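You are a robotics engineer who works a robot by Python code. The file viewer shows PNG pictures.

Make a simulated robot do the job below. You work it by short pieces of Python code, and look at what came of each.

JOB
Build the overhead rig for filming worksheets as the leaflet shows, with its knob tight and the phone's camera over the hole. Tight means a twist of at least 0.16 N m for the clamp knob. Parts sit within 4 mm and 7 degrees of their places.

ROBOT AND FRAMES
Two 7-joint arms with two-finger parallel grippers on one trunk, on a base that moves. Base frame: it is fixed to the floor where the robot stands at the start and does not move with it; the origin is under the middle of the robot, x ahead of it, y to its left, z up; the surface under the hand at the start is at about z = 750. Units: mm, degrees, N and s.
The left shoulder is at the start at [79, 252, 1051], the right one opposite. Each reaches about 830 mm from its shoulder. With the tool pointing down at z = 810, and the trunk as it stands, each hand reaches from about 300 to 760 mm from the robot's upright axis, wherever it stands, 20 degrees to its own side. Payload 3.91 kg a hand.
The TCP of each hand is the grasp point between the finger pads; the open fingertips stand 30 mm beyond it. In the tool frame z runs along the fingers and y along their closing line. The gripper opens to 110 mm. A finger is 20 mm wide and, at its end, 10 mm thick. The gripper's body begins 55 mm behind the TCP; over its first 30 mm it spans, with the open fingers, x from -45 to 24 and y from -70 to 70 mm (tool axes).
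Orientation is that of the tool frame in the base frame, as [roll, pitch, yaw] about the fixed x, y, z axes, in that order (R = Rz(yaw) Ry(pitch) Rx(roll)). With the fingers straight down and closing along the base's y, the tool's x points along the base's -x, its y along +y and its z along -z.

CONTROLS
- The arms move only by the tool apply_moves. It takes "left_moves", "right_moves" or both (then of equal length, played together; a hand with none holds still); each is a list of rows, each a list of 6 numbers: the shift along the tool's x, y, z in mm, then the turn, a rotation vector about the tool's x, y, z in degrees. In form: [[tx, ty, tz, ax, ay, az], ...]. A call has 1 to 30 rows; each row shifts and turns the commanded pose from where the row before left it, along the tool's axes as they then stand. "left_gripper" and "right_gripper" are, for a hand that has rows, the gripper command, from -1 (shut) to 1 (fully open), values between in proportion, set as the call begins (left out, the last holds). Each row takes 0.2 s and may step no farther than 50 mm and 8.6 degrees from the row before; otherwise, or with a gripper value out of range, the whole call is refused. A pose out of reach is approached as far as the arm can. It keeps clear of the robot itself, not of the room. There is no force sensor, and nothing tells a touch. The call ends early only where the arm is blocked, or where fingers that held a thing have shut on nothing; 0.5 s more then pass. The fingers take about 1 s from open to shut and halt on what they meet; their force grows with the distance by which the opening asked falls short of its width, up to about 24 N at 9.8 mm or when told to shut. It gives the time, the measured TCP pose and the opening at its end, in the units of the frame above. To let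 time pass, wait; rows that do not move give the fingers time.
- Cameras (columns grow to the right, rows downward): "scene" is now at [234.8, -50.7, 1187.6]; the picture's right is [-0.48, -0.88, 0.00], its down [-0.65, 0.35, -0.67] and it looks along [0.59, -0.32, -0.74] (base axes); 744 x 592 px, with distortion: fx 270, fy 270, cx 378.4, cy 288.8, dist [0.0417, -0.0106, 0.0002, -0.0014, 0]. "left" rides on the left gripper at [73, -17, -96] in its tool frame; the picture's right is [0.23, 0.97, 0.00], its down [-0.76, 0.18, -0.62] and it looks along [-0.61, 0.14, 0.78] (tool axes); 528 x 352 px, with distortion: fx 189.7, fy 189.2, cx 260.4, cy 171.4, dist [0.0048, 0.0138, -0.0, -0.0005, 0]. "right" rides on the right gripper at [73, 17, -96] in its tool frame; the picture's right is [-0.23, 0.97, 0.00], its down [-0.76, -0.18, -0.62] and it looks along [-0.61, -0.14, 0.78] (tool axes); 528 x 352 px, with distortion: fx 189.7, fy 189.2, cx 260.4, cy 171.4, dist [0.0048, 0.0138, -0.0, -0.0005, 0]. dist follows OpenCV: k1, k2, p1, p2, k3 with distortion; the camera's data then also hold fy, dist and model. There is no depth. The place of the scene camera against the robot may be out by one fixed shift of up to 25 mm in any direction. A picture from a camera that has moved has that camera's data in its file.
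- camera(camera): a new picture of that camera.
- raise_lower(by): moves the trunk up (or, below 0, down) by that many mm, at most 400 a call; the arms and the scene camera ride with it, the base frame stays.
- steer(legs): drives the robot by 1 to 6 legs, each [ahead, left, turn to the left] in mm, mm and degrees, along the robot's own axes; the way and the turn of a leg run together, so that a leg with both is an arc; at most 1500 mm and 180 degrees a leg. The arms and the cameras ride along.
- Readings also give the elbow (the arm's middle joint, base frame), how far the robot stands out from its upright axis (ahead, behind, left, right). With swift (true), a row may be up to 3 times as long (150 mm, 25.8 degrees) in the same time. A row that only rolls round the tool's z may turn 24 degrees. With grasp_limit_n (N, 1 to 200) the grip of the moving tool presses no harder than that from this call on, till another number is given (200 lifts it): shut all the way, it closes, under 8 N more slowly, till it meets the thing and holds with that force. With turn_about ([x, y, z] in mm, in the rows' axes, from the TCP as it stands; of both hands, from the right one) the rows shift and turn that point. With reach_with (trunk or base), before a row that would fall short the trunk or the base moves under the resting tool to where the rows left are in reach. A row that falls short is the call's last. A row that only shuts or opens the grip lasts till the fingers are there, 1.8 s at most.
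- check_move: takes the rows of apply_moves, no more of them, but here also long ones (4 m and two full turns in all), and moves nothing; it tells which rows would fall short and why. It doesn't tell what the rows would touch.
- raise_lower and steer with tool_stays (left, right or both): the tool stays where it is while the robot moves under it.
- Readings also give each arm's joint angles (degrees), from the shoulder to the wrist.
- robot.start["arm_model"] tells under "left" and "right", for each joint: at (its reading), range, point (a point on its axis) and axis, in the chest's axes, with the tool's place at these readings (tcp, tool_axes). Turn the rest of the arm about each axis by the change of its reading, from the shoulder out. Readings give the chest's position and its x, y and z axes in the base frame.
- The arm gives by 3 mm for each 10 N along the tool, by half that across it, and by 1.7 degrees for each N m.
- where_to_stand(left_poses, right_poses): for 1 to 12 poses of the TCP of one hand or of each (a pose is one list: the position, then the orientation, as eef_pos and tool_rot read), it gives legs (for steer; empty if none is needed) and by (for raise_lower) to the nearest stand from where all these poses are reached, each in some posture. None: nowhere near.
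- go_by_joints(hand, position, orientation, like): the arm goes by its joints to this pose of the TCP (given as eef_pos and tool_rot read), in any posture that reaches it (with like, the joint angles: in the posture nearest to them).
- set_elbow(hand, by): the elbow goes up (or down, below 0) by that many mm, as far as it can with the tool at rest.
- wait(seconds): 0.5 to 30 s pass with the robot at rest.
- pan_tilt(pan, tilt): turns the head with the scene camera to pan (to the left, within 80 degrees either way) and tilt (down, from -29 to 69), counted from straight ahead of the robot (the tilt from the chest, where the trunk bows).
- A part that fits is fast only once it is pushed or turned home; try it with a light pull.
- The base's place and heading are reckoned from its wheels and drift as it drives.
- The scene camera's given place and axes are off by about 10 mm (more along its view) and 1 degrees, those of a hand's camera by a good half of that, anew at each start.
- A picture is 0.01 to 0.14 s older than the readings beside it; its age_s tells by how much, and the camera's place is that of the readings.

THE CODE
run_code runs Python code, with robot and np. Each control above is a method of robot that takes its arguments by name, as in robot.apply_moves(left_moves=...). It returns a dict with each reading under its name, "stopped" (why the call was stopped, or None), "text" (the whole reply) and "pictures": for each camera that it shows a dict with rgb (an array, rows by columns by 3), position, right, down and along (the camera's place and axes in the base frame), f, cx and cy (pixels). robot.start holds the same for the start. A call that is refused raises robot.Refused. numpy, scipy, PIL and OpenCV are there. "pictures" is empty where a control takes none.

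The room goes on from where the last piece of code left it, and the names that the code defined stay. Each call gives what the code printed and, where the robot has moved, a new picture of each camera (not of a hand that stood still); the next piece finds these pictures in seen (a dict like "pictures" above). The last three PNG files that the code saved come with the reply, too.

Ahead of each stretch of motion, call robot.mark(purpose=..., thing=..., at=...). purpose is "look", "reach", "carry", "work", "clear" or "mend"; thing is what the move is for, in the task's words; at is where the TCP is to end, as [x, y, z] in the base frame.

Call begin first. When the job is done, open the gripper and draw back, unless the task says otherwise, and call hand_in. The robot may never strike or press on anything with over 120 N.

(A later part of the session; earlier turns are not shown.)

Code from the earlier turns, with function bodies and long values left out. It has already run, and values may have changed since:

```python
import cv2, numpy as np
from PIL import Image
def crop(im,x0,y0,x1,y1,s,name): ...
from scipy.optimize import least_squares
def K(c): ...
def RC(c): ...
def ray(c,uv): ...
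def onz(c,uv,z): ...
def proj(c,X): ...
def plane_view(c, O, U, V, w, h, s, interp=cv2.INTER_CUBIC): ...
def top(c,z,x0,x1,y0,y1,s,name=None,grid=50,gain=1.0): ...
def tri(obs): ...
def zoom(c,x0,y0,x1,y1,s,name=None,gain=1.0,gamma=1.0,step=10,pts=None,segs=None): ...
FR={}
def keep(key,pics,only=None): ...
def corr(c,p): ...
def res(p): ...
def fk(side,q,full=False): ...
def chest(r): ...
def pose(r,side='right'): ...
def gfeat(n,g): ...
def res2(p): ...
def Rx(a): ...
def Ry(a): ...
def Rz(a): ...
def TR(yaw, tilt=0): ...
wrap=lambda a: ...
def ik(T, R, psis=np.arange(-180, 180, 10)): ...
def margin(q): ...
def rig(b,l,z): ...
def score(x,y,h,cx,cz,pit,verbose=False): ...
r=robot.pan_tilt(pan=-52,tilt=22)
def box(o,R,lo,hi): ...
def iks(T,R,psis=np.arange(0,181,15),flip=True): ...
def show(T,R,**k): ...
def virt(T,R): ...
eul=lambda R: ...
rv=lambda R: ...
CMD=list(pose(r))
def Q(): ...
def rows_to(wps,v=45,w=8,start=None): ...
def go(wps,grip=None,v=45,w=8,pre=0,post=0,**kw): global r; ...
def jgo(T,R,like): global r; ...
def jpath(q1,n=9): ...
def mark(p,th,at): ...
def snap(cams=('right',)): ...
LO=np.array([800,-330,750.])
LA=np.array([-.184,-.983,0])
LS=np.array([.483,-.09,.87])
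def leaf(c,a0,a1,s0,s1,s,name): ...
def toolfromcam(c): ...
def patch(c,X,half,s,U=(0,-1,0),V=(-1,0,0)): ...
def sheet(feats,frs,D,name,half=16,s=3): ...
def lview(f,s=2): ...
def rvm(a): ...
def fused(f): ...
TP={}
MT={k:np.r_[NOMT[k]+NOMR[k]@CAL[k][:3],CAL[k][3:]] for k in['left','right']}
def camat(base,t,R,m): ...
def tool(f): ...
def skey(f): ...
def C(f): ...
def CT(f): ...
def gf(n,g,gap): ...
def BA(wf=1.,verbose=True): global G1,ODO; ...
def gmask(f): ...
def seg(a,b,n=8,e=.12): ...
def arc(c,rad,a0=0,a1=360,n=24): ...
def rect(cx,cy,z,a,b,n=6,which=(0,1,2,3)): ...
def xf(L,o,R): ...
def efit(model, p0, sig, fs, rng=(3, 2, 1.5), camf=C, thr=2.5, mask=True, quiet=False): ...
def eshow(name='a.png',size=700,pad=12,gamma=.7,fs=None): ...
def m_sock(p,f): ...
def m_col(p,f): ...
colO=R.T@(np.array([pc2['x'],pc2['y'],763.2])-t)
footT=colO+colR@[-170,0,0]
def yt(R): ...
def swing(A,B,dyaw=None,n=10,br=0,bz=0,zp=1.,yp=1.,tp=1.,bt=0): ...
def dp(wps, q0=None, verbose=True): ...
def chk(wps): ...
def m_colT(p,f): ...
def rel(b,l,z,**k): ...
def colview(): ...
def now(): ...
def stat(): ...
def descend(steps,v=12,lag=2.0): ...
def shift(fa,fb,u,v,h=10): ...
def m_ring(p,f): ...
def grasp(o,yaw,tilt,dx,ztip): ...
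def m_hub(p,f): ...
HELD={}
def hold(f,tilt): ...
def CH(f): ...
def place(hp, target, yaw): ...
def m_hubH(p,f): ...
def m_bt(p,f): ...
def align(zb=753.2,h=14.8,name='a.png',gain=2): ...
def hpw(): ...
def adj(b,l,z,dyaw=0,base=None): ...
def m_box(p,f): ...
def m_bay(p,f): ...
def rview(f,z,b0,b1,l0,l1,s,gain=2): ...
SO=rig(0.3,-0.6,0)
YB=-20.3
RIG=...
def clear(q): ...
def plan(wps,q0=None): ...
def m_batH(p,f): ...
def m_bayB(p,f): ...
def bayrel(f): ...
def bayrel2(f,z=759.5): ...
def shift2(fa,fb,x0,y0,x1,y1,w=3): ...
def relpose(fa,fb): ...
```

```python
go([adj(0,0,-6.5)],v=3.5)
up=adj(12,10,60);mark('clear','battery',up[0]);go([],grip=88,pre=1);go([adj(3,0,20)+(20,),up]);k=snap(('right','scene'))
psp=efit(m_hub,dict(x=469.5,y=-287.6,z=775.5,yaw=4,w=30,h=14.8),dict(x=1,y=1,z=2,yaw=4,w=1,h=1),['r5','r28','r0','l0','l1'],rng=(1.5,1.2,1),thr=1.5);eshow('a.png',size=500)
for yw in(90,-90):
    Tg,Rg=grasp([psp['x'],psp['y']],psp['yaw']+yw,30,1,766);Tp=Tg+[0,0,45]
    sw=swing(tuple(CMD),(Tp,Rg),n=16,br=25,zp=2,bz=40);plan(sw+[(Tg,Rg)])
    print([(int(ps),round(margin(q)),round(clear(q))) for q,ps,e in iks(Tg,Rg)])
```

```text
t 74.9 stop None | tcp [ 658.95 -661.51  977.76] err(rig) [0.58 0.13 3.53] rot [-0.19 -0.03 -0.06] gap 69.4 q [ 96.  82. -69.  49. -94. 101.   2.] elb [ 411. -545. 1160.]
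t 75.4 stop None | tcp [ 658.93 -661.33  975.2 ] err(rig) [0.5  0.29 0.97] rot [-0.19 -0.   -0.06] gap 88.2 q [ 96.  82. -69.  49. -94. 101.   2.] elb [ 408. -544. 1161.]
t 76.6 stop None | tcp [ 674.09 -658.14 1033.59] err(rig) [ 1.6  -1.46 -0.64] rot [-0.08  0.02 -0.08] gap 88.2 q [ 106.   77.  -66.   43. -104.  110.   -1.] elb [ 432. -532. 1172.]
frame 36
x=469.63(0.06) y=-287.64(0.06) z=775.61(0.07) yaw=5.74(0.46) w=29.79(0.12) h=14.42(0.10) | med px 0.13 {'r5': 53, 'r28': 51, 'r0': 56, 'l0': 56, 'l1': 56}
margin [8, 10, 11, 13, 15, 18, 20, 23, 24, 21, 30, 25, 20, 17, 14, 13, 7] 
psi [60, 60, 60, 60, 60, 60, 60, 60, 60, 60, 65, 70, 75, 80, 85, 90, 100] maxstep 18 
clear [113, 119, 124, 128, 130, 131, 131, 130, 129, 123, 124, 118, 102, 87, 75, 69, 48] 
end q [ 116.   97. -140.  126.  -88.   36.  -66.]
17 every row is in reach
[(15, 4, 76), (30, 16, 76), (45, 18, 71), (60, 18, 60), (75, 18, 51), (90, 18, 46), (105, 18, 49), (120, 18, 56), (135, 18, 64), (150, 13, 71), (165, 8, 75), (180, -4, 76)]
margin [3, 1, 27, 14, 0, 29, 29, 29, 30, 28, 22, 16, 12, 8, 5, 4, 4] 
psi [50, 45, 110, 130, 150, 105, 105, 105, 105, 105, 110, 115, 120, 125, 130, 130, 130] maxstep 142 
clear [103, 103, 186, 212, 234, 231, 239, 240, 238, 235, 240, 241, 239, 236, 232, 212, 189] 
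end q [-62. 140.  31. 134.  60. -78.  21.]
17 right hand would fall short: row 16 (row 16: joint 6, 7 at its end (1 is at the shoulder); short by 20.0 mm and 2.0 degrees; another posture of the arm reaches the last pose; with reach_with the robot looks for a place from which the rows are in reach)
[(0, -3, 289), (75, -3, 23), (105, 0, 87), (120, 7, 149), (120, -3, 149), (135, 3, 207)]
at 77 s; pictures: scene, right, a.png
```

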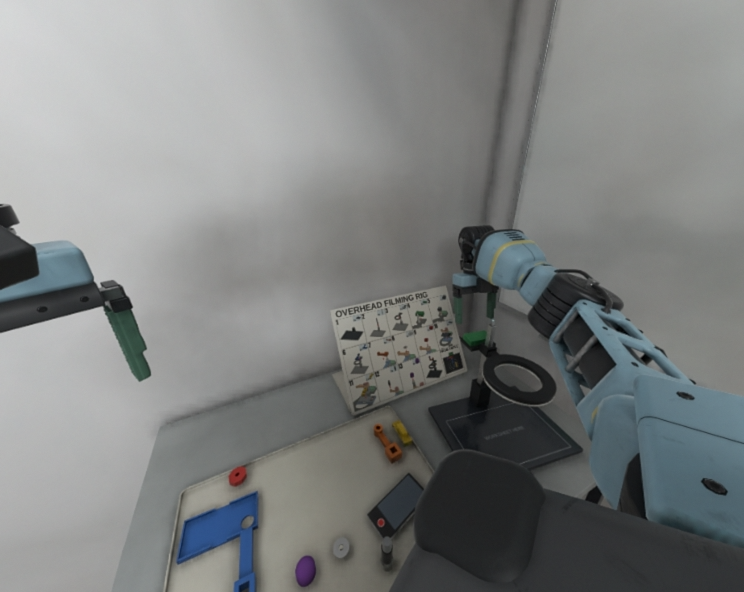

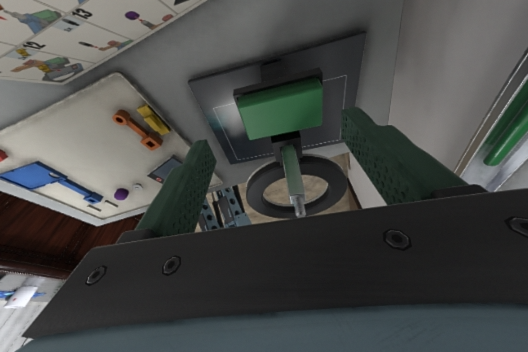

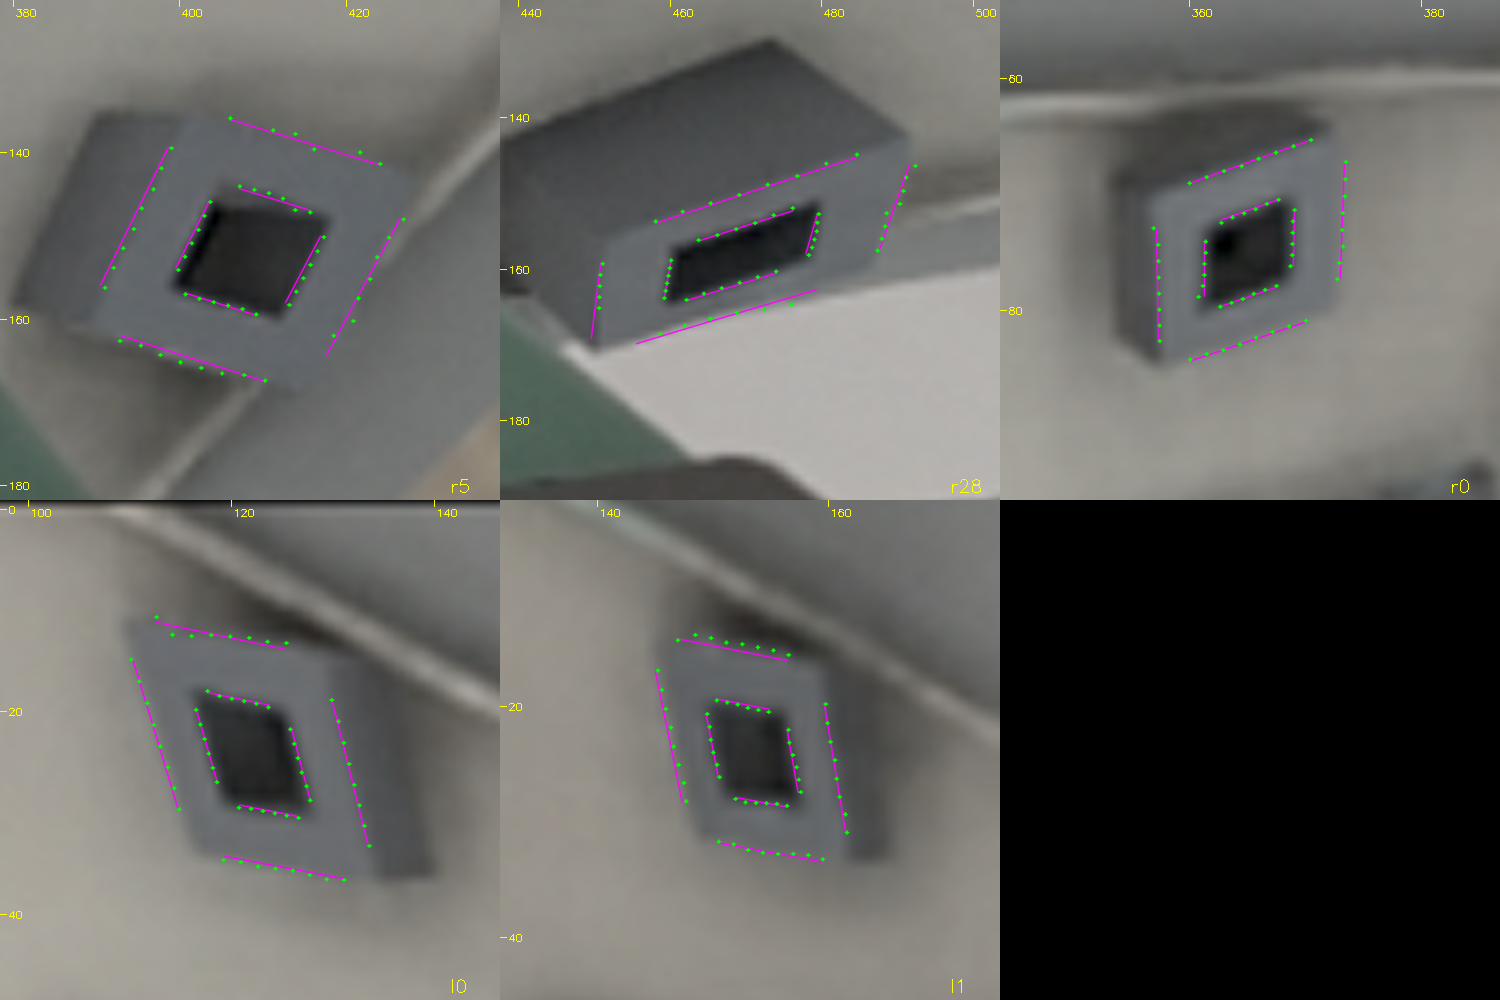

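```python
OTH=[seg((497,-210,755),(497,-210,822),8,0),np.array([LO+a*LA+s*LS for a in range(0,426,25) for s in range(0,301,25)])]
def hclear(T,R,gap):
    X=(np.vstack(RIG+OTH)-T)@R;g=gap/2
    B=[([-10,g,-55],[10,g+14,30]),([-10,-g-14,-55],[10,-g,30]),([-24,-62,-100],[24,62,-55]),([-45,-20,-100],[0,20,-55]),([55,-5,-125],[100,38,-85]),([-45,-45,-235],[45,45,-100])]
    return min(np.linalg.norm(np.maximum(np.maximum(lo-X,X-hi),0),axis=1).min() for lo,hi in map(np.array,B))
def hc(wps,gap): o=[round(hclear(w[0],w[1],gap)) for w in wps];print('hand clear',o);return min(o)
Tg,Rg=grasp([psp['x'],psp['y']],psp['yaw']+90,30,2,766);Tp=Tg+[0,0,45]
A=adj(0,50,25);sw=[A]+swing(A,(Tp,Rg),n=15,br=15,zp=2,bz=20,yp=1.3)
if plan(sw+[(Tg,Rg)]) and hc(sw,70)>30:
    mark('reach','spacer',Tg);go(sw,grip=46,v=49);k=snap(('right','scene'));f=f'r{k}'
    def m_hubo(p,f): return xf(rect(0,0,p['z'],p['w'],p['w'],10),[p['x'],p['y'],0],Rz(p['yaw']))
    p2=efit(m_hubo,psp,dict(x=1,y=1,yaw=2,w=1),[f],rng=(2,1.5,1),thr=1.5);eshow(size=700,pad=40)
```

```text
margin [2, 3, 5, 7, 12, 19, 26, 33, 39, 34, 28, 23, 19, 16, 14, 13, 18] 
psi [55, 55, 55, 55, 60, 65, 70, 75, 80, 85, 90, 95, 100, 105, 110, 110, 110] maxstep 25 
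clear [121, 126, 130, 133, 141, 147, 150, 152, 152, 151, 151, 135, 115, 98, 87, 77, 52] 
end q [ 23.  95. -52. 126. -83.  27. -67.]
17 every row is in reach
hand clear [47, 46, 48, 53, 61, 68, 69, 78, 95, 104, 94, 91, 97, 101, 95, 64]
t 82.3 stop None | tcp [ 471.87 -301.9   837.84] err(rig) [ 1.34 -0.92  0.86] rot [ 0.18 -0.13 -0.06] gap 46.3 q [  88.  101. -106.  131.  -83.   39.  -66.] elb [ 307. -578. 1178.]
frame 37
x=469.02(0.12) y=-286.97(0.09) yaw=6.53(0.69) w=29.91(0.17) | med px 0.14 {'r37': 39}
at 82 s; pictures: scene, right, a.png
```

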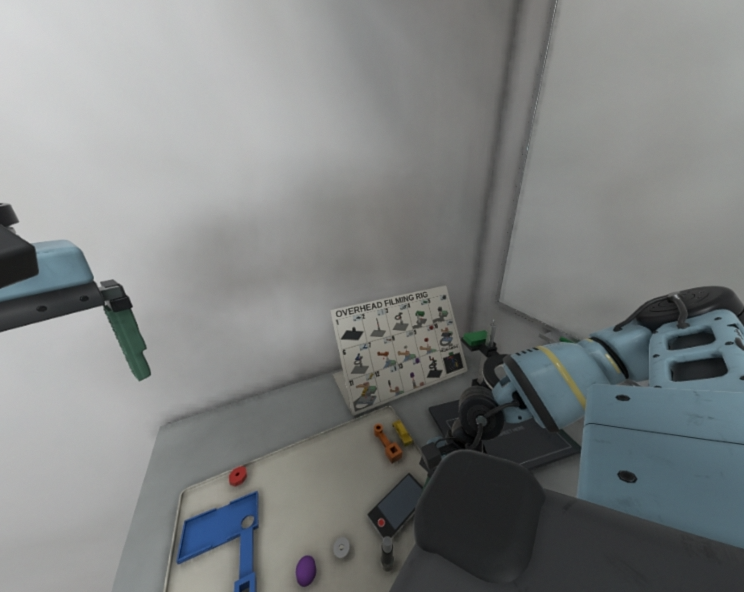

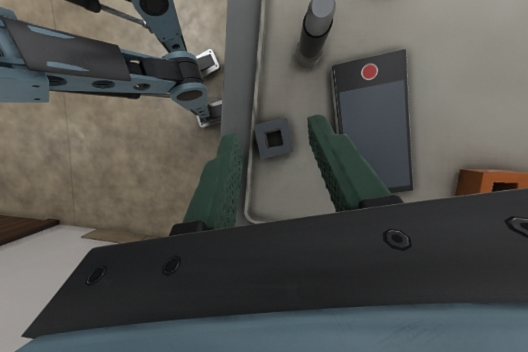

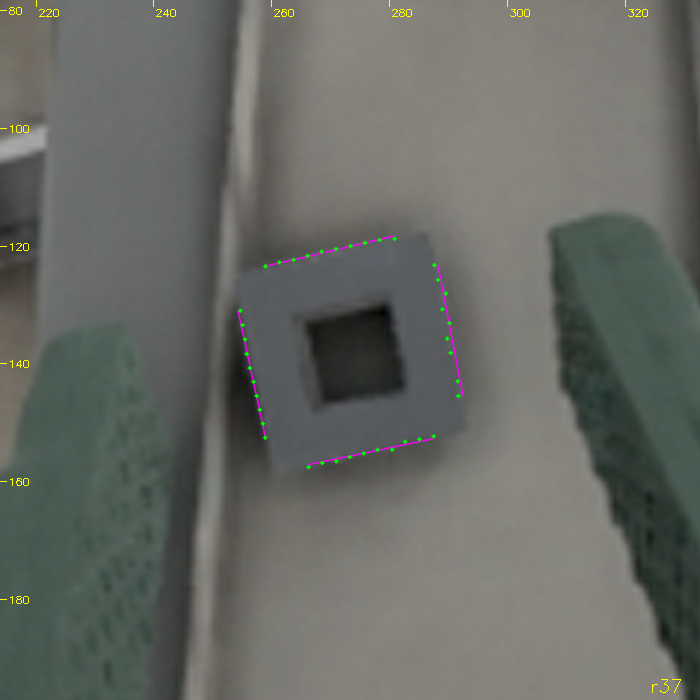

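```python
Tg,Rg=grasp([469.2,-287.2],96.1,30,2,766)
go([(Tg+[0,0,15],Rg,35),(Tg,Rg,8)]);go([],grip=0,pre=1);kg=snap();hold(f'r{kg}',30)
mark('carry','spacer',rig(-15,0,1085));go([(Tg+[0,0,10],Rg,10),(Tg+[15,-5,55],Rg,25)]);k=snap()
hh=efit(m_hubH,dict(x=-2,y=0,ex=0,ey=0,z=775.4,z0=753.2,w=30,h=14.8,yaw=0),dict(x=2,y=2,ex=1,w=1,h=1,yaw=1),[f'r{k}'],camf=CH,rng=(2.5,1.5,1));eshow('b.png',size=600)
hp=np.array([hh['x']+hh['ex'],hh['y'],753.2])
Th,Rh=place(hp,rig(0,0,1044),YB)
sw=swing(tuple(CMD),(Th+[0,0,12],Rh),n=17,br=50,bz=15,zp=2.2)+[(Th,Rh,6)]
print([(Rz(YB).T@(w[0]+w[1]@HELD['R'].T@(hp-HELD['T'])-SO)).round().tolist() for w in sw[::2]])
if plan(sw+[(Th-[0,0,90],Rh)]) and hc(sw,30)>12 and r['right_finger_gap']>28:
    go(sw,v=49,post=1);f,w=align()
```

```text
t 83.4 stop None | tcp [ 471.08 -303.5   792.9 ] err(rig) [ 1.64 -2.99  0.92] rot [ 0.19 -0.04  0.05] gap 46.3 q [  84.   95. -110.  126.  -85.   32.  -68.] elb [ 334. -574. 1162.]
t 84.3 stop None | tcp [ 470.98 -303.43  793.06] err(rig) [ 1.52 -2.96  1.08] rot [ 0.19 -0.05  0.05] gap 29.5 q [  84.   95. -110.  126.  -85.   32.  -68.] elb [ 334. -574. 1162.]
frame 38
tip z 767.1149004474375 tilt 30.150327665256675
t 85.4 stop None | tcp [ 485.21 -307.54  846.87] err(rig) [ 0.49 -2.4  -0.11] rot [ 0.16 -0.11  0.08] gap 29.4 q [  92.  101. -106.  129.  -80.   43.  -68.] elb [ 306. -581. 1180.]
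frame 39
x=0.26(0.04) y=0.24(0.06) ex=-0.05(0.07) w=29.67(0.09) h=14.84(0.08) yaw=-0.03(0.32) | med px 0.10 {'r39': 48}
[[-216.0, 284.0, 841.0], [-159.0, 266.0, 902.0], [-107.0, 241.0, 952.0], [-63.0, 209.0, 993.0], [-29.0, 171.0, 1024.0], [-5.0, 130.0, 1044.0], [7.0, 87.0, 1056.0], [8.0, 44.0, 1059.0], [0.0, 0.0, 1056.0]]
margin [15, 16, 18, 21, 24, 27, 30, 32, 35, 37, 37, 37, 36, 35, 33, 32, 31, 30, 28] 
psi [90, 85, 80, 75, 70, 65, 60, 55, 55, 55, 55, 55, 55, 55, 55, 55, 55, 55, 65] maxstep 16 
clear [82, 95, 110, 127, 142, 151, 151, 149, 161, 166, 171, 175, 179, 181, 183, 184, 184, 173, 99] 
end q [ 121.  119.  -96.  105. -105.   64.   23.]
20 every row is in reach
hand clear [94, 106, 106, 105, 105, 110, 119, 117, 105, 97, 93, 83, 65, 47, 34, 30, 33, 23]
t 89.7 stop None | tcp [ 597.85 -643.75 1083.36] err(rig) [ 0.88 -2.99 -0.5 ] rot [0.12 0.04 0.01] gap 29.4 q [ 98. 120. -70. 102. -92.  66.  21.] elb [ 204. -577. 1220.]
frame 40
held point in rig [   0.86   -2.9  1043.49] rot [0.12 0.04 0.01]
at 90 s; pictures: scene, right, b.png, a.png
```

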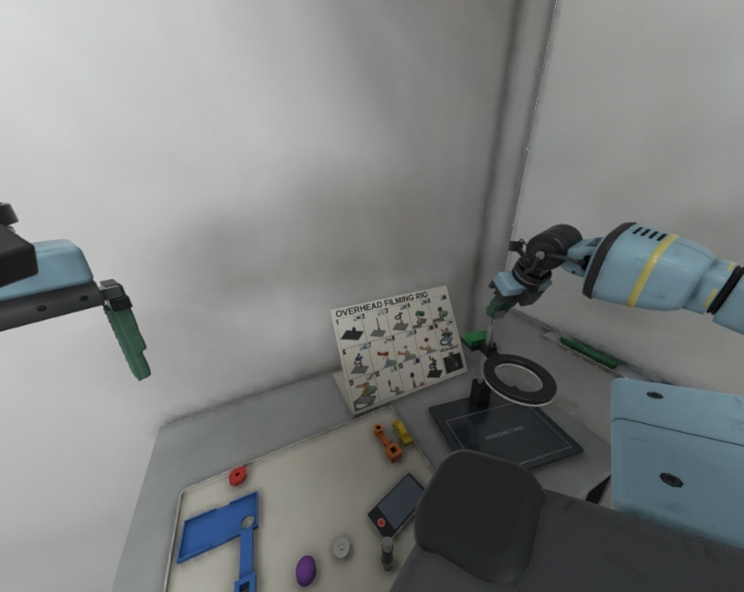

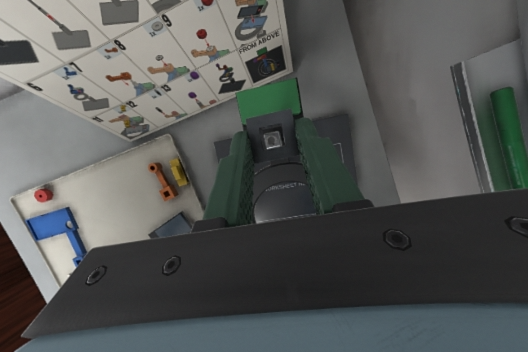

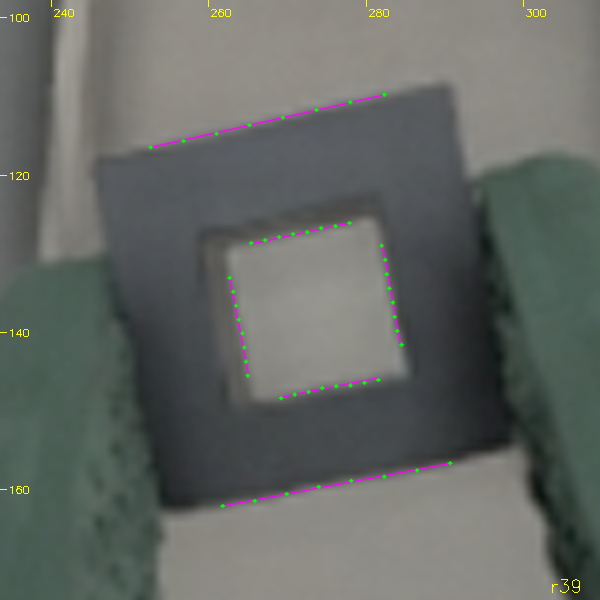

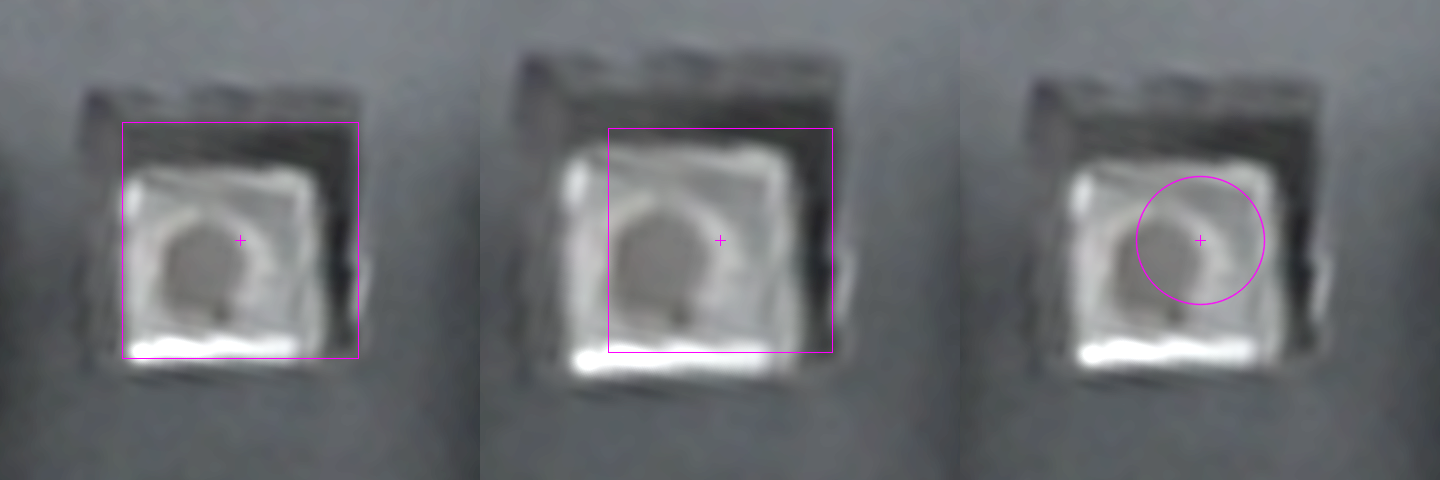

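```python
mark('work','spacer',Th-[0,0,87])
a=adj(-1.4,2.2,-4);go([a,adj(0,0,-17.5,base=a)],v=6,post=1);f,w=align()
```

```text
t 90.9 stop None | tcp [ 597.06 -640.02 1062.39] err(rig) [ 0.25 -1.97  0.03] rot [0.14 0.09 0.06] gap 29.4 q [ 98. 120. -74. 104. -93.  63.  23.] elb [ 202. -578. 1217.]
frame 41
held point in rig [  -1.22    0.34 1022.51] rot [0.14 0.09 0.06]
at 91 s; pictures: scene, right, a.png
```

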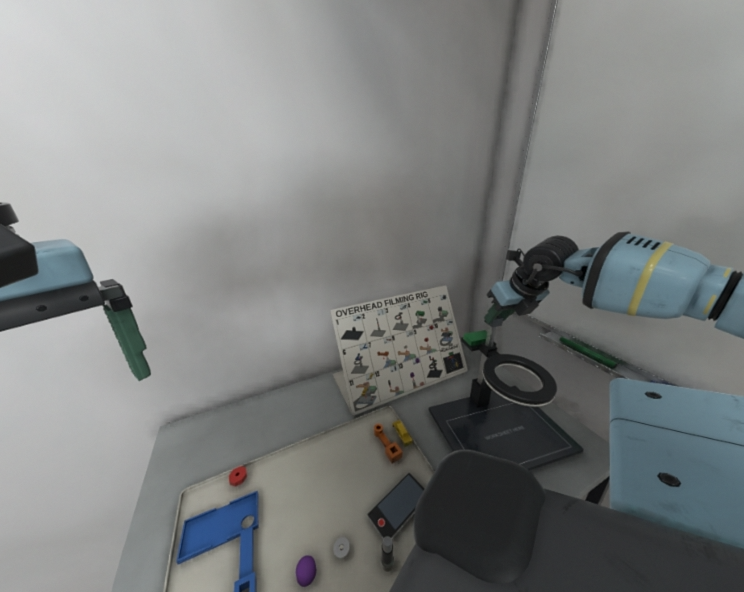

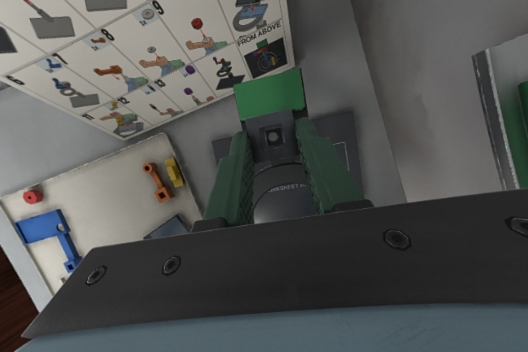

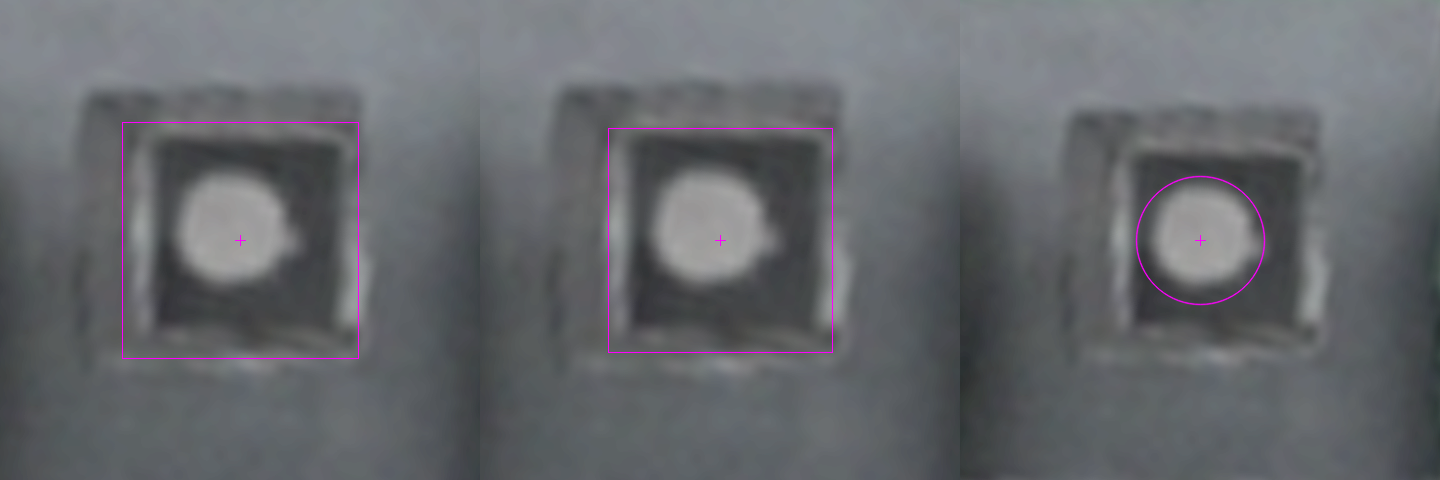

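```python
def heldz(): t,R=now();w=Rz(YB).T@(t+R@HELD['R'].T@(hp-HELD['T'])-SO);print('held',w);return w[2]
a=adj(0.35,-.15,-1.5,-.4);go([a,adj(0,0,-10,base=a)],v=3.5);f,w=align();print(shift2('r41',f,246,106,292,121))
if now()[0][2]-CMD[0][2]<1.8 and abs(shift2('r41',f,246,106,292,121)[1])<.4:
    descend([48,8,3],v=9,lag=3);heldz();k=snap(('right','scene'))
```

```text
t 92.2 stop None | tcp [ 597.94 -639.1  1051.13] err(rig) [ 0.4  -0.76  0.27] rot [ 0.07 -0.13 -0.01] gap 29.4 q [ 97. 120. -75. 105. -94.  61.  24.] elb [ 202. -578. 1217.]
frame 42
held point in rig [  -0.56    1.34 1011.31] rot [ 0.07 -0.13 -0.01]
(0.0, -0.2, 0.97)
t 93.8 stop None | tcp [ 598.42 -639.85 1002.67] err(rig) [ 1.12 -1.3  -0.18] rot [ 0.11  0.03 -0.02] gap 29.4 q [ 97. 119. -84. 105. -97.  53.  26.] elb [ 204. -578. 1211.]
t 94.4 stop None | tcp [ 599.42 -640.26  997.63] err(rig) [ 2.2  -1.33  2.78] rot [ 0.14 -0.11 -0.02] gap 29.4 q [ 97. 119. -84. 104. -98.  52.  26.] elb [ 206. -577. 1213.]
t 94.8 stop None | tcp [ 598.15 -639.42  996.78] err(rig) [ 0.71 -0.99  4.92] rot [-0.02 -0.28 -0.05] gap 29.4 q [ 97. 119. -85. 105. -98.  52.  27.] elb [ 206. -581. 1213.]
contact
held [ -0.15   1.04 956.99]
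frame 43
at 95 s; pictures: scene, right, a.png
```

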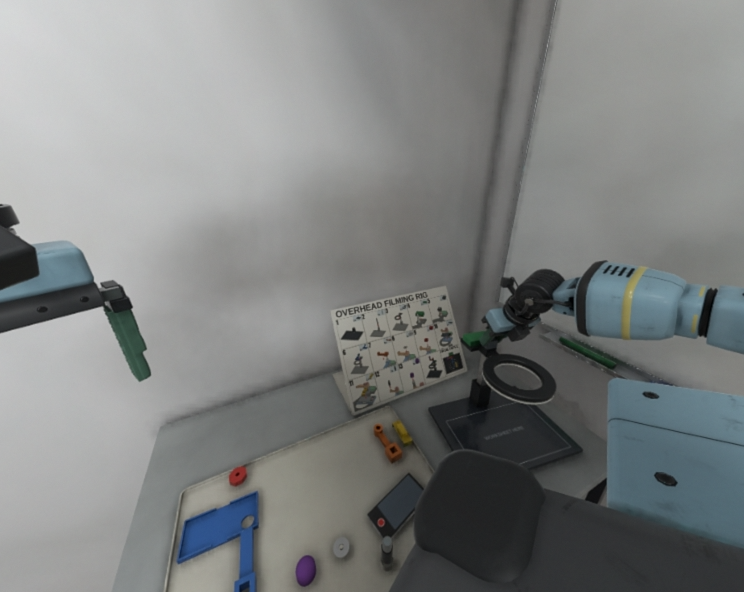

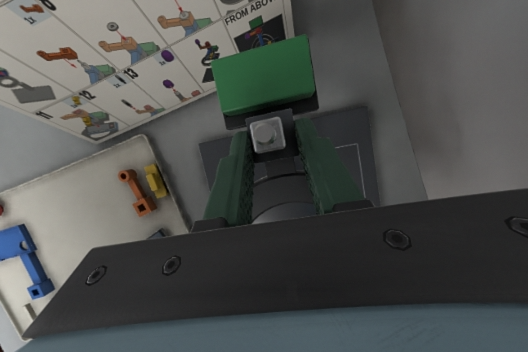

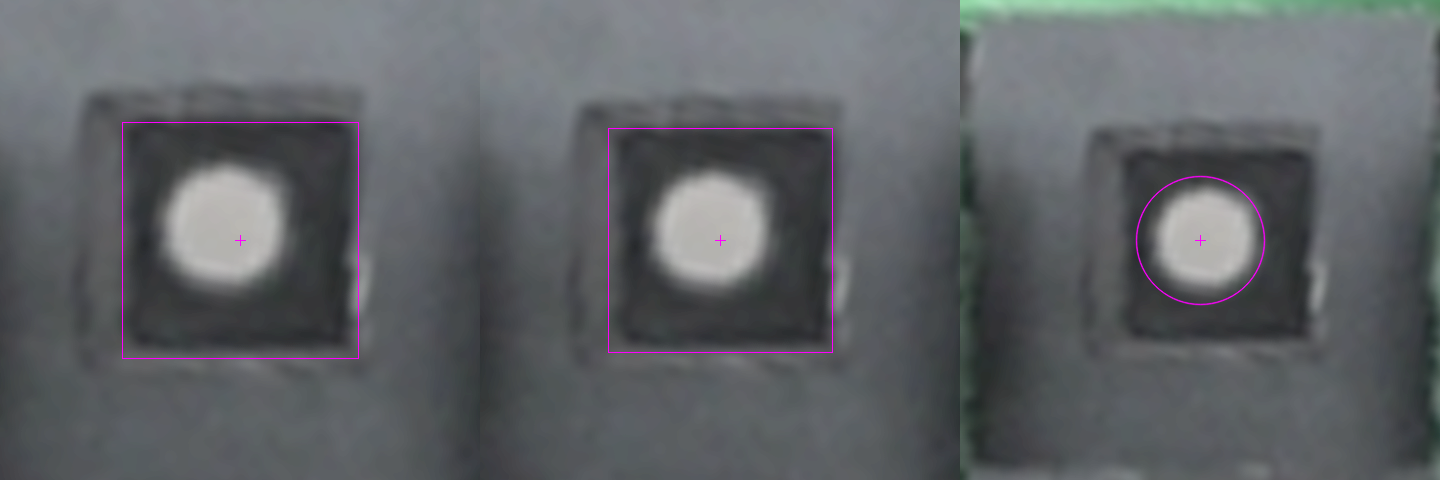

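```python
up=adj(0,0,100);mark('clear','spacer',up[0])
rel(0,0,4.5,v=5);go([],grip=48,pre=1);go([adj(0,0,20)+(20,),up],v=40);k=snap(('right','scene'))
pbl=efit(m_hub,dict(x=612.3,y=-16.4,z=773.6,yaw=-15,w=30,h=14.8),dict(x=1,y=1,z=2,yaw=4,w=1,h=1),['r17','r8','r7','l0','l2'],rng=(1.5,1.2,1),thr=1.5)
Image.fromarray(np.hstack([top(C(f),763,590,800,-85,75,3.1,None,grid=20,gain=1.3) for f in['r8','r28','l2']])).save('a.png')
Tg,Rg=grasp([pbl['x'],pbl['y']],pbl['yaw']+180,30,0,761.5);Tp=Tg+[0,0,55]
sw=swing(tuple(CMD),(Tp,Rg),dyaw=185,n=24,br=0,zp=1.7);plan(sw+[(Tg,Rg)]);hc(sw,48)
```

```text
t 95.4 stop None | tcp [ 597.85 -638.92  997.26] err(rig) [ 0.26 -0.62  0.91] rot [ 0.07 -0.06 -0.12] gap 29.4 q [ 97. 119. -84. 105. -98.  52.  27.] elb [ 203. -577. 1213.]
t 96.0 stop None | tcp [ 597.91 -638.76  997.09] err(rig) [ 0.25 -0.45  0.73] rot [ 0.07 -0.01 -0.09] gap 48.3 q [ 97. 119. -84. 105. -98.  52.  27.] elb [ 203. -577. 1213.]
t 97.1 stop None | tcp [ 598.16 -638.43 1091.94] err(rig) [ 0.38 -0.05  0.09] rot [ 0.11  0.04 -0.08] gap 48.3 q [ 98. 119. -69. 103. -92.  68.  23.] elb [ 204. -578. 1218.]
frame 44
x=613.02(0.05) y=-16.07(0.08) z=773.50(0.06) yaw=-14.15(0.43) w=30.05(0.10) h=14.12(0.12) | med px 0.17 {'r17': 37, 'r8': 52, 'r7': 50, 'l0': 53, 'l2': 56}
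margin [31, 32, 34, 37, 40, 43, 45, 44, 39, 38, 36, 35, 33, 31, 29, 27, 28, 30, 31, 32, 33, 31, 29, 26, 30] 
psi [70, 75, 80, 80, 80, 80, 75, 65, 60, 60, 60, 60, 60, 60, 60, 60, 65, 70, 75, 80, 85, 85, 85, 85, 85] maxstep 15 
clear [174, 169, 166, 166, 168, 170, 165, 149, 120, 109, 98, 89, 80, 73, 70, 69, 81, 94, 109, 127, 145, 156, 169, 184, 185] 
end q [  86.   26.  -85.   71.  -82.   85. -109.]
25 every row is in reach
hand clear [25, 47, 80, 99, 120, 143, 153, 147, 143, 142, 141, 147, 156, 161, 175, 183, 194, 197, 191, 186, 183, 182, 183, 187]
at 97 s; pictures: scene, right, a.png
```

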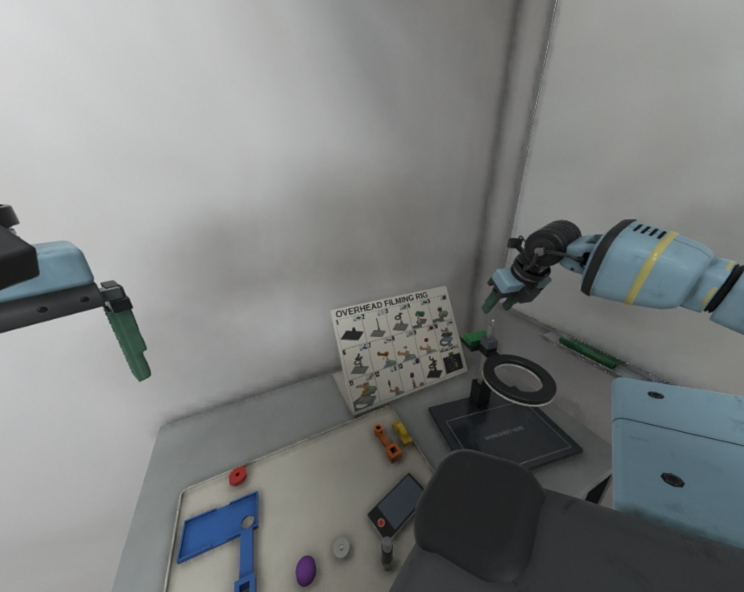

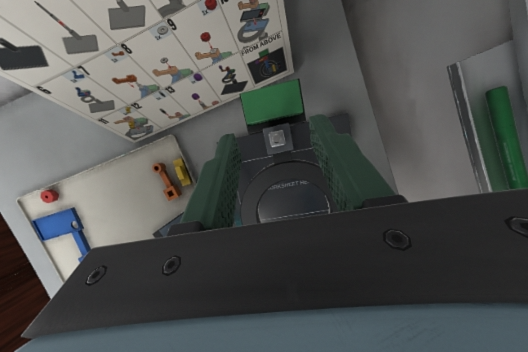

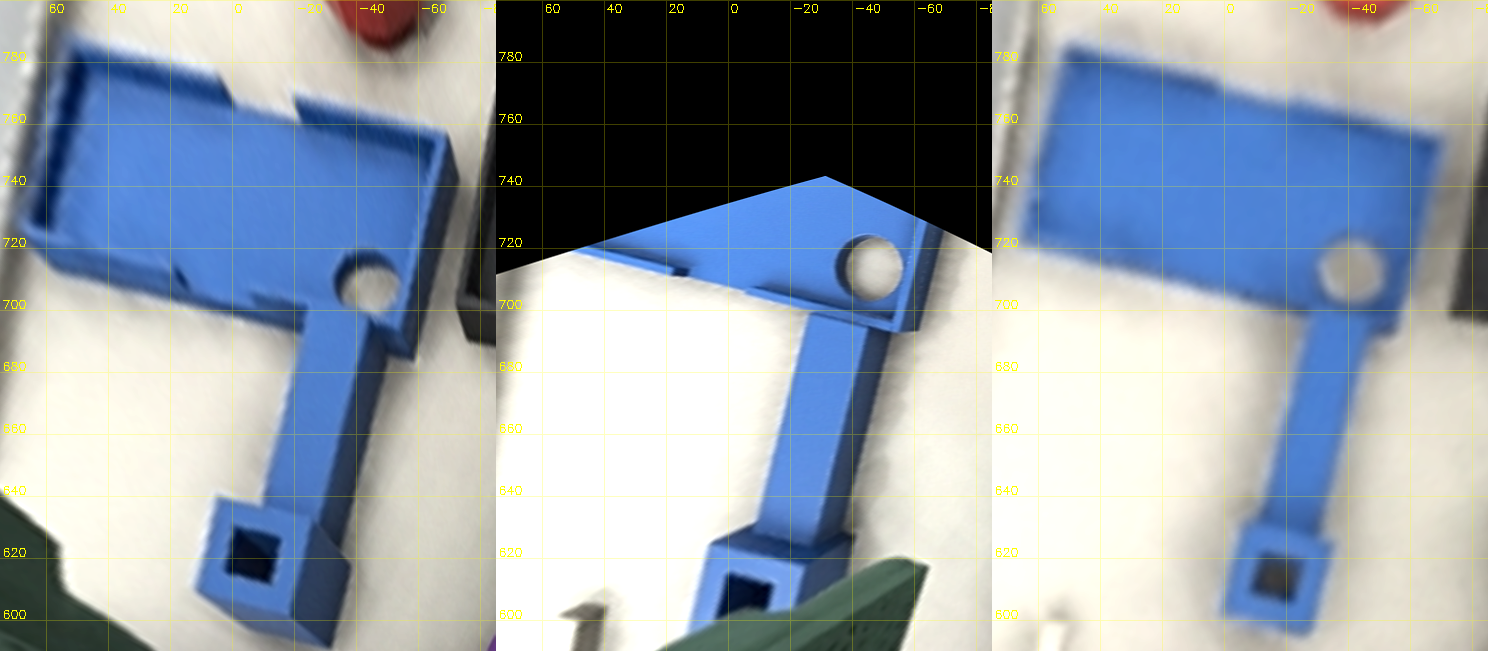

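```python
def m_cr(p,f):
    # holder frame: x along arm from hub, y to the cradle's long side; outer top rim
    x0,x1,y0,y1,z=p['x0'],p['x1'],p['y0'],p['y1'],p['zt'];n0,n1=p['n0'],p['n1']
    E=[seg((x1,y0,z),(x1,n0,z),8),seg((x1,n1,z),(x1,y1,z),8),seg((x0,y1,z),(x1,y1,z),10),seg((x0,y0,753.2),(x1,y0,753.2),10),seg((x0,y0,z),(x1,y0,z),10),seg((15,10,p['za']),(x0,10,p['za']),10),seg((15,-10,p['za']),(x0,-10,p['za']),10)]
    if f!='r28': E+=[seg((x0,25,753.2),(x0,y1,753.2),12)]
    else: E+=[seg((x0,n1,z),(x0,y1,z),8)]
    return xf(E+rect(0,0,p['z'],30,30,6),[p['x'],p['y'],0],Rz(p['yaw']))
pcr=efit(m_cr,dict(x=612.8,y=-16.1,z=773.5,yaw=-14.2,x0=87,x1=152,y0=-18,y1=108,zt=763,za=765,n0=32,n1=58),dict(x=1,y=1,z=1,yaw=1,x0=2,x1=2,y0=2,y1=2,zt=2,za=2),['r6','r7','r8','r28'],rng=(2,1.5,1),thr=2);eshow('b.png',size=600)
Tg,Rg=grasp([pcr['x'],pcr['y']],pcr['yaw']+180,30,0,761.5);Tp=Tg+[0,0,50]
sw=swing(tuple(CMD),(Tp,Rg),dyaw=185,n=24,br=0,zp=1.7)
if chk(sw+[(Tg,Rg)]):
    mark('reach','phone holder',Tg);go(sw,v=49);k=snap(('right','scene'));f=f'r{k}'
    p2=efit(m_hubo,pbl,dict(x=1,y=1,yaw=2,w=1),[f],rng=(2,1.5,1),thr=1.5);eshow(size=600,pad=40)
```

```text
x=612.52(0.09) y=-16.31(0.14) z=773.96(0.10) yaw=-14.05(0.12) x0=89.10(0.19) x1=151.73(0.28) y0=-17.15(0.29) y1=106.05(0.42) zt=763.49(0.12) za=766.08(0.18) | med px 0.17 {'r6': 91, 'r7': 99, 'r8': 100, 'r28': 36}
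25 every row is in reach
t 102.3 stop None | tcp [626.27 -19.63 836.16] err(rig) [-0.86  0.03 -1.32] rot [-0.18 -0.12  0.05] gap 48.3 q [  90.   28.  -82.   77.  -80.   89. -104.] elb [ 564. -304. 1054.]
frame 45
x=612.95(0.06) y=-15.88(0.06) yaw=-13.85(0.39) w=29.72(0.08) | med px 0.10 {'r45': 40}
at 102 s; pictures: scene, right, b.png, a.png
```

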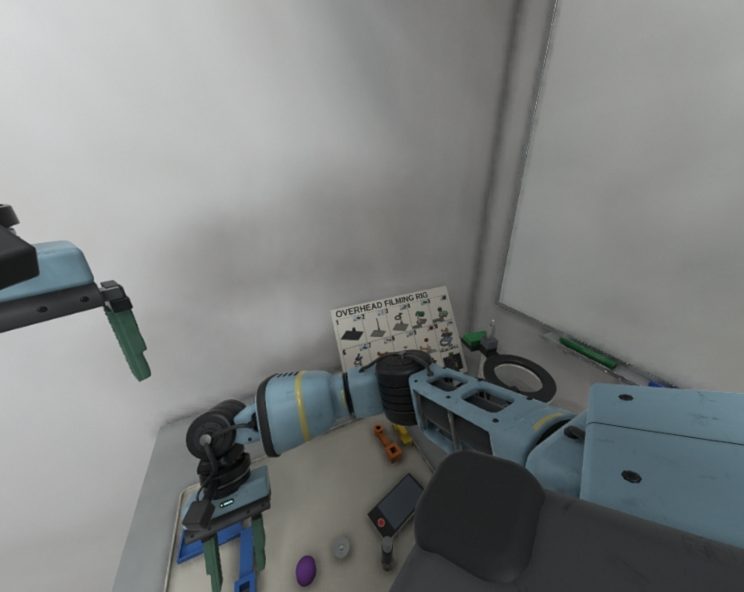

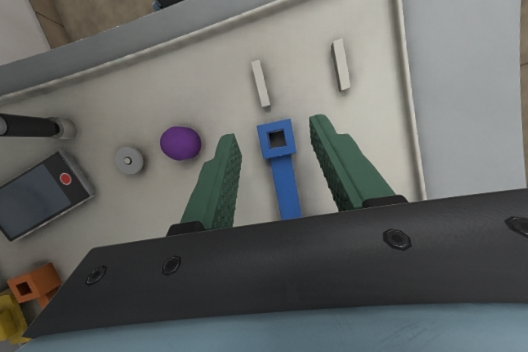

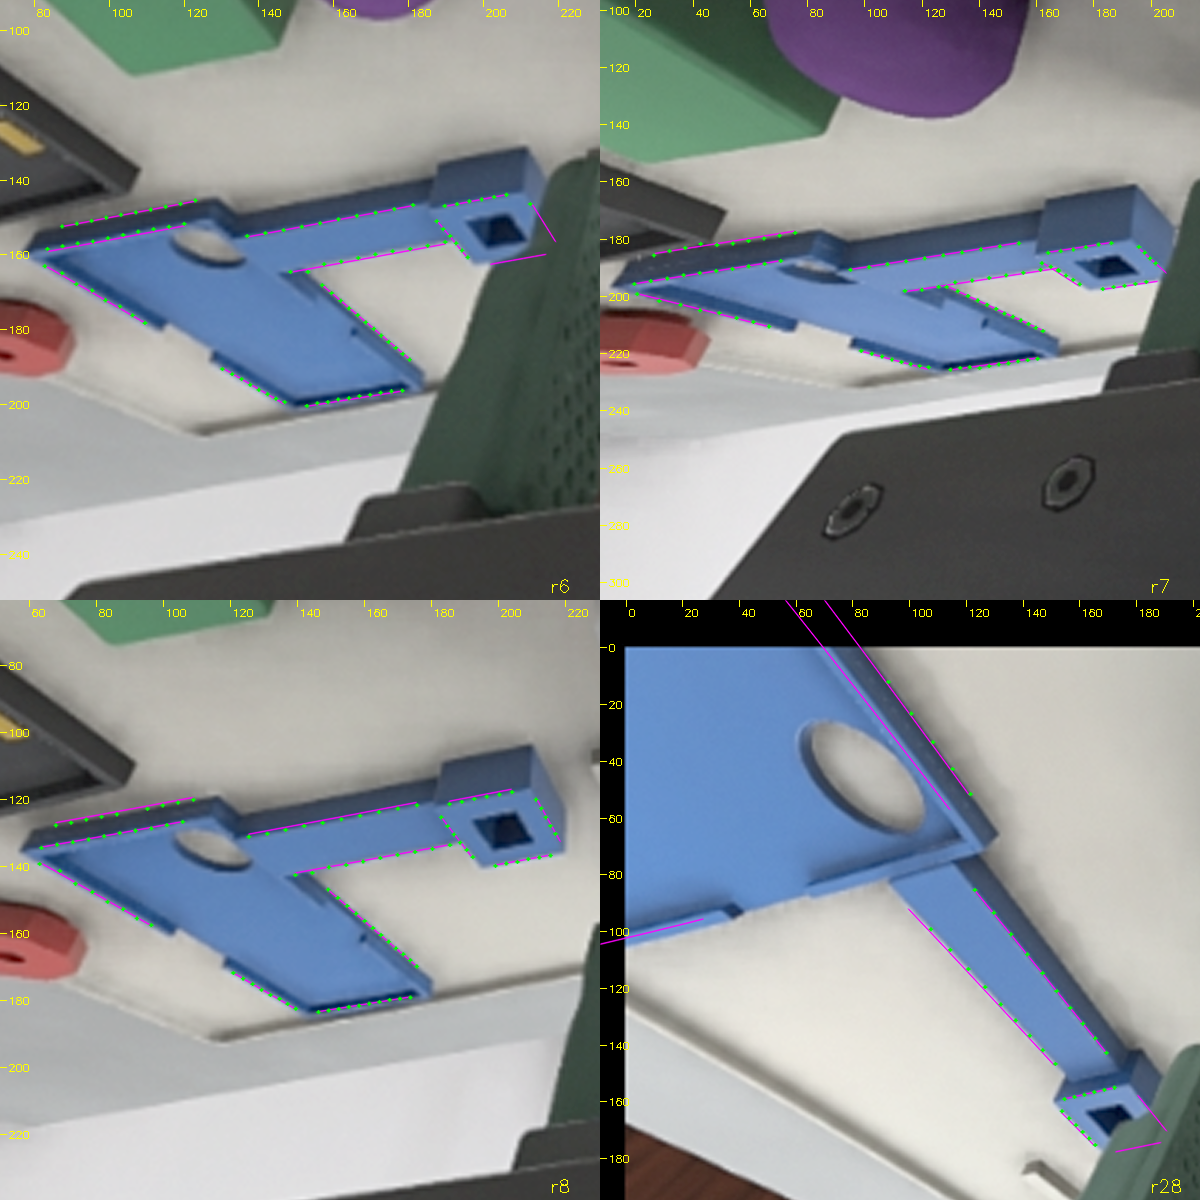

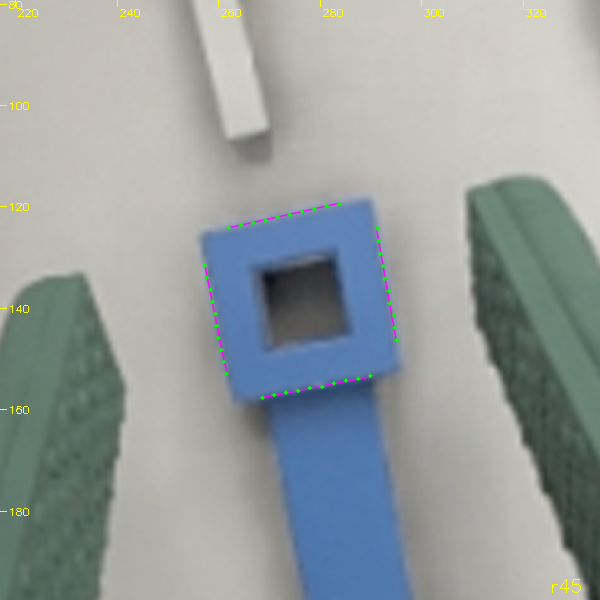

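```python
def heldclear(wps,boxes):
    o=[]
    for w in wps:
        X=(np.vstack(RIG+OTH)-w[0])@w[1]@HELD['R'].T+HELD['T']-hp
        o.append(round(min(np.linalg.norm(np.maximum(np.maximum(lo-X,X-hi),0),axis=1).min() for lo,hi in map(np.array,boxes))))
    print('held clear',o);return min(o)
Tg,Rg=grasp([613.1,-16.0],166.0,30,0,762)
go([(Tg+[0,0,15],Rg,35),(Tg,Rg,8)]);go([],grip=0,pre=1);kg=snap();hold(f'r{kg}',30)
mark('carry','phone holder',rig(-15,0,1080));go([(Tg+[0,0,10],Rg,10),(Tg+[0,0,50],Rg,20)]);k=snap()
print(shift2(f'r{kg}',f'r{k}',240,105,300,165))
hh=efit(m_hubH,dict(x=0,y=0,ex=0,ey=0,z=773.4,z0=753.2,w=30,h=14.8,yaw=0),dict(x=2,y=2,ex=1,w=1,h=1,yaw=1),[f'r{k}'],camf=CH,rng=(2.5,1.5,1));eshow('b.png',size=600)
hp=np.array([hh['x']+hh['ex'],hh['y'],753.2])
Th,Rh=place(hp,rig(-.5,.5,1044),YB)
sw=swing(tuple(CMD),(Th+[0,0,12],Rh),dyaw=-186,n=25,br=0,bz=15,zp=2.0)+[(Th,Rh,6)]
if plan(sw+[(Th-[0,0,70],Rh)]) and hc(sw,30)>12 and heldclear(sw[:-1],[([-90,-15,0],[15,15,20]),([-152,-107,0],[-88,18,12])])>14 and r['right_finger_gap']>28:
    go(sw,v=49,post=1);f,w=align()
```

```text
t 103.3 stop None | tcp [628.75 -19.49 786.13] err(rig) [ 0.98  0.51 -1.85] rot [-0.17 -0.22 -0.28] gap 48.3 q [  86.   25.  -84.   71.  -83.   86. -109.] elb [ 555. -291. 1032.]
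t 103.8 stop None | tcp [628.49 -19.49 786.15] err(rig) [ 0.73  0.42 -1.83] rot [-0.15 -0.22 -0.25] gap 29.4 q [  86.   25.  -84.   71.  -83.   86. -109.] elb [ 555. -291. 1032.]
frame 46
tip z 760.1147682669224 tilt 29.801685425459656
t 104.9 stop None | tcp [630.13 -21.06 836.83] err(rig) [ 2.82 -0.48 -1.16] rot [-0.14 -0.12 -0.2 ] gap 29.3 q [  90.   28.  -82.   77.  -80.   90. -105.] elb [ 558. -301. 1053.]
frame 47
(-3.0, -3.0, 0.48)
x=0.79(0.05) y=0.16(0.05) ex=0.06(0.07) w=29.73(0.10) h=14.75(0.07) yaw=0.38(0.32) | med px 0.10 {'r47': 48}
margin [25, 27, 29, 31, 33, 31, 30, 28, 27, 25, 23, 24, 22, 23, 25, 26, 27, 24, 21, 17, 18, 18, 18, 18, 18, 18, 27] 
psi [80, 80, 80, 80, 80, 75, 70, 65, 60, 55, 50, 50, 45, 45, 45, 45, 45, 40, 35, 30, 30, 30, 30, 30, 30, 30, 35] maxstep 13 
clear [163, 150, 139, 132, 128, 114, 101, 90, 80, 72, 64, 69, 62, 69, 77, 85, 95, 89, 84, 79, 92, 102, 112, 123, 133, 125, 101] 
end q [ -18.   56.   69.  104. -119.   88.   14.]
28 every row is in reach
hand clear [192, 192, 194, 198, 204, 212, 206, 196, 188, 176, 169, 169, 163, 161, 160, 162, 164, 167, 148, 123, 103, 82, 50, 24, 27, 19]
held clear [204, 202, 196, 178, 163, 149, 124, 94, 75, 77, 87, 98, 106, 116, 128, 112, 96, 62, 28, 18, 20, 27, 48, 26, 19]
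t 110.7 stop None | tcp [ 596.55 -637.85 1080.61] err(rig) [-1.4   1.51  3.66] rot [-0.06  0.03  0.1 ] gap 29.3 q [101. 119. -72. 104. -94.  68.  22.] elb [ 203. -578. 1210.]
frame 48
held point in rig [  -1.91    2.   1047.65] rot [-0.06  0.03  0.1 ]
at 111 s; pictures: scene, right, b.png, a.png
```

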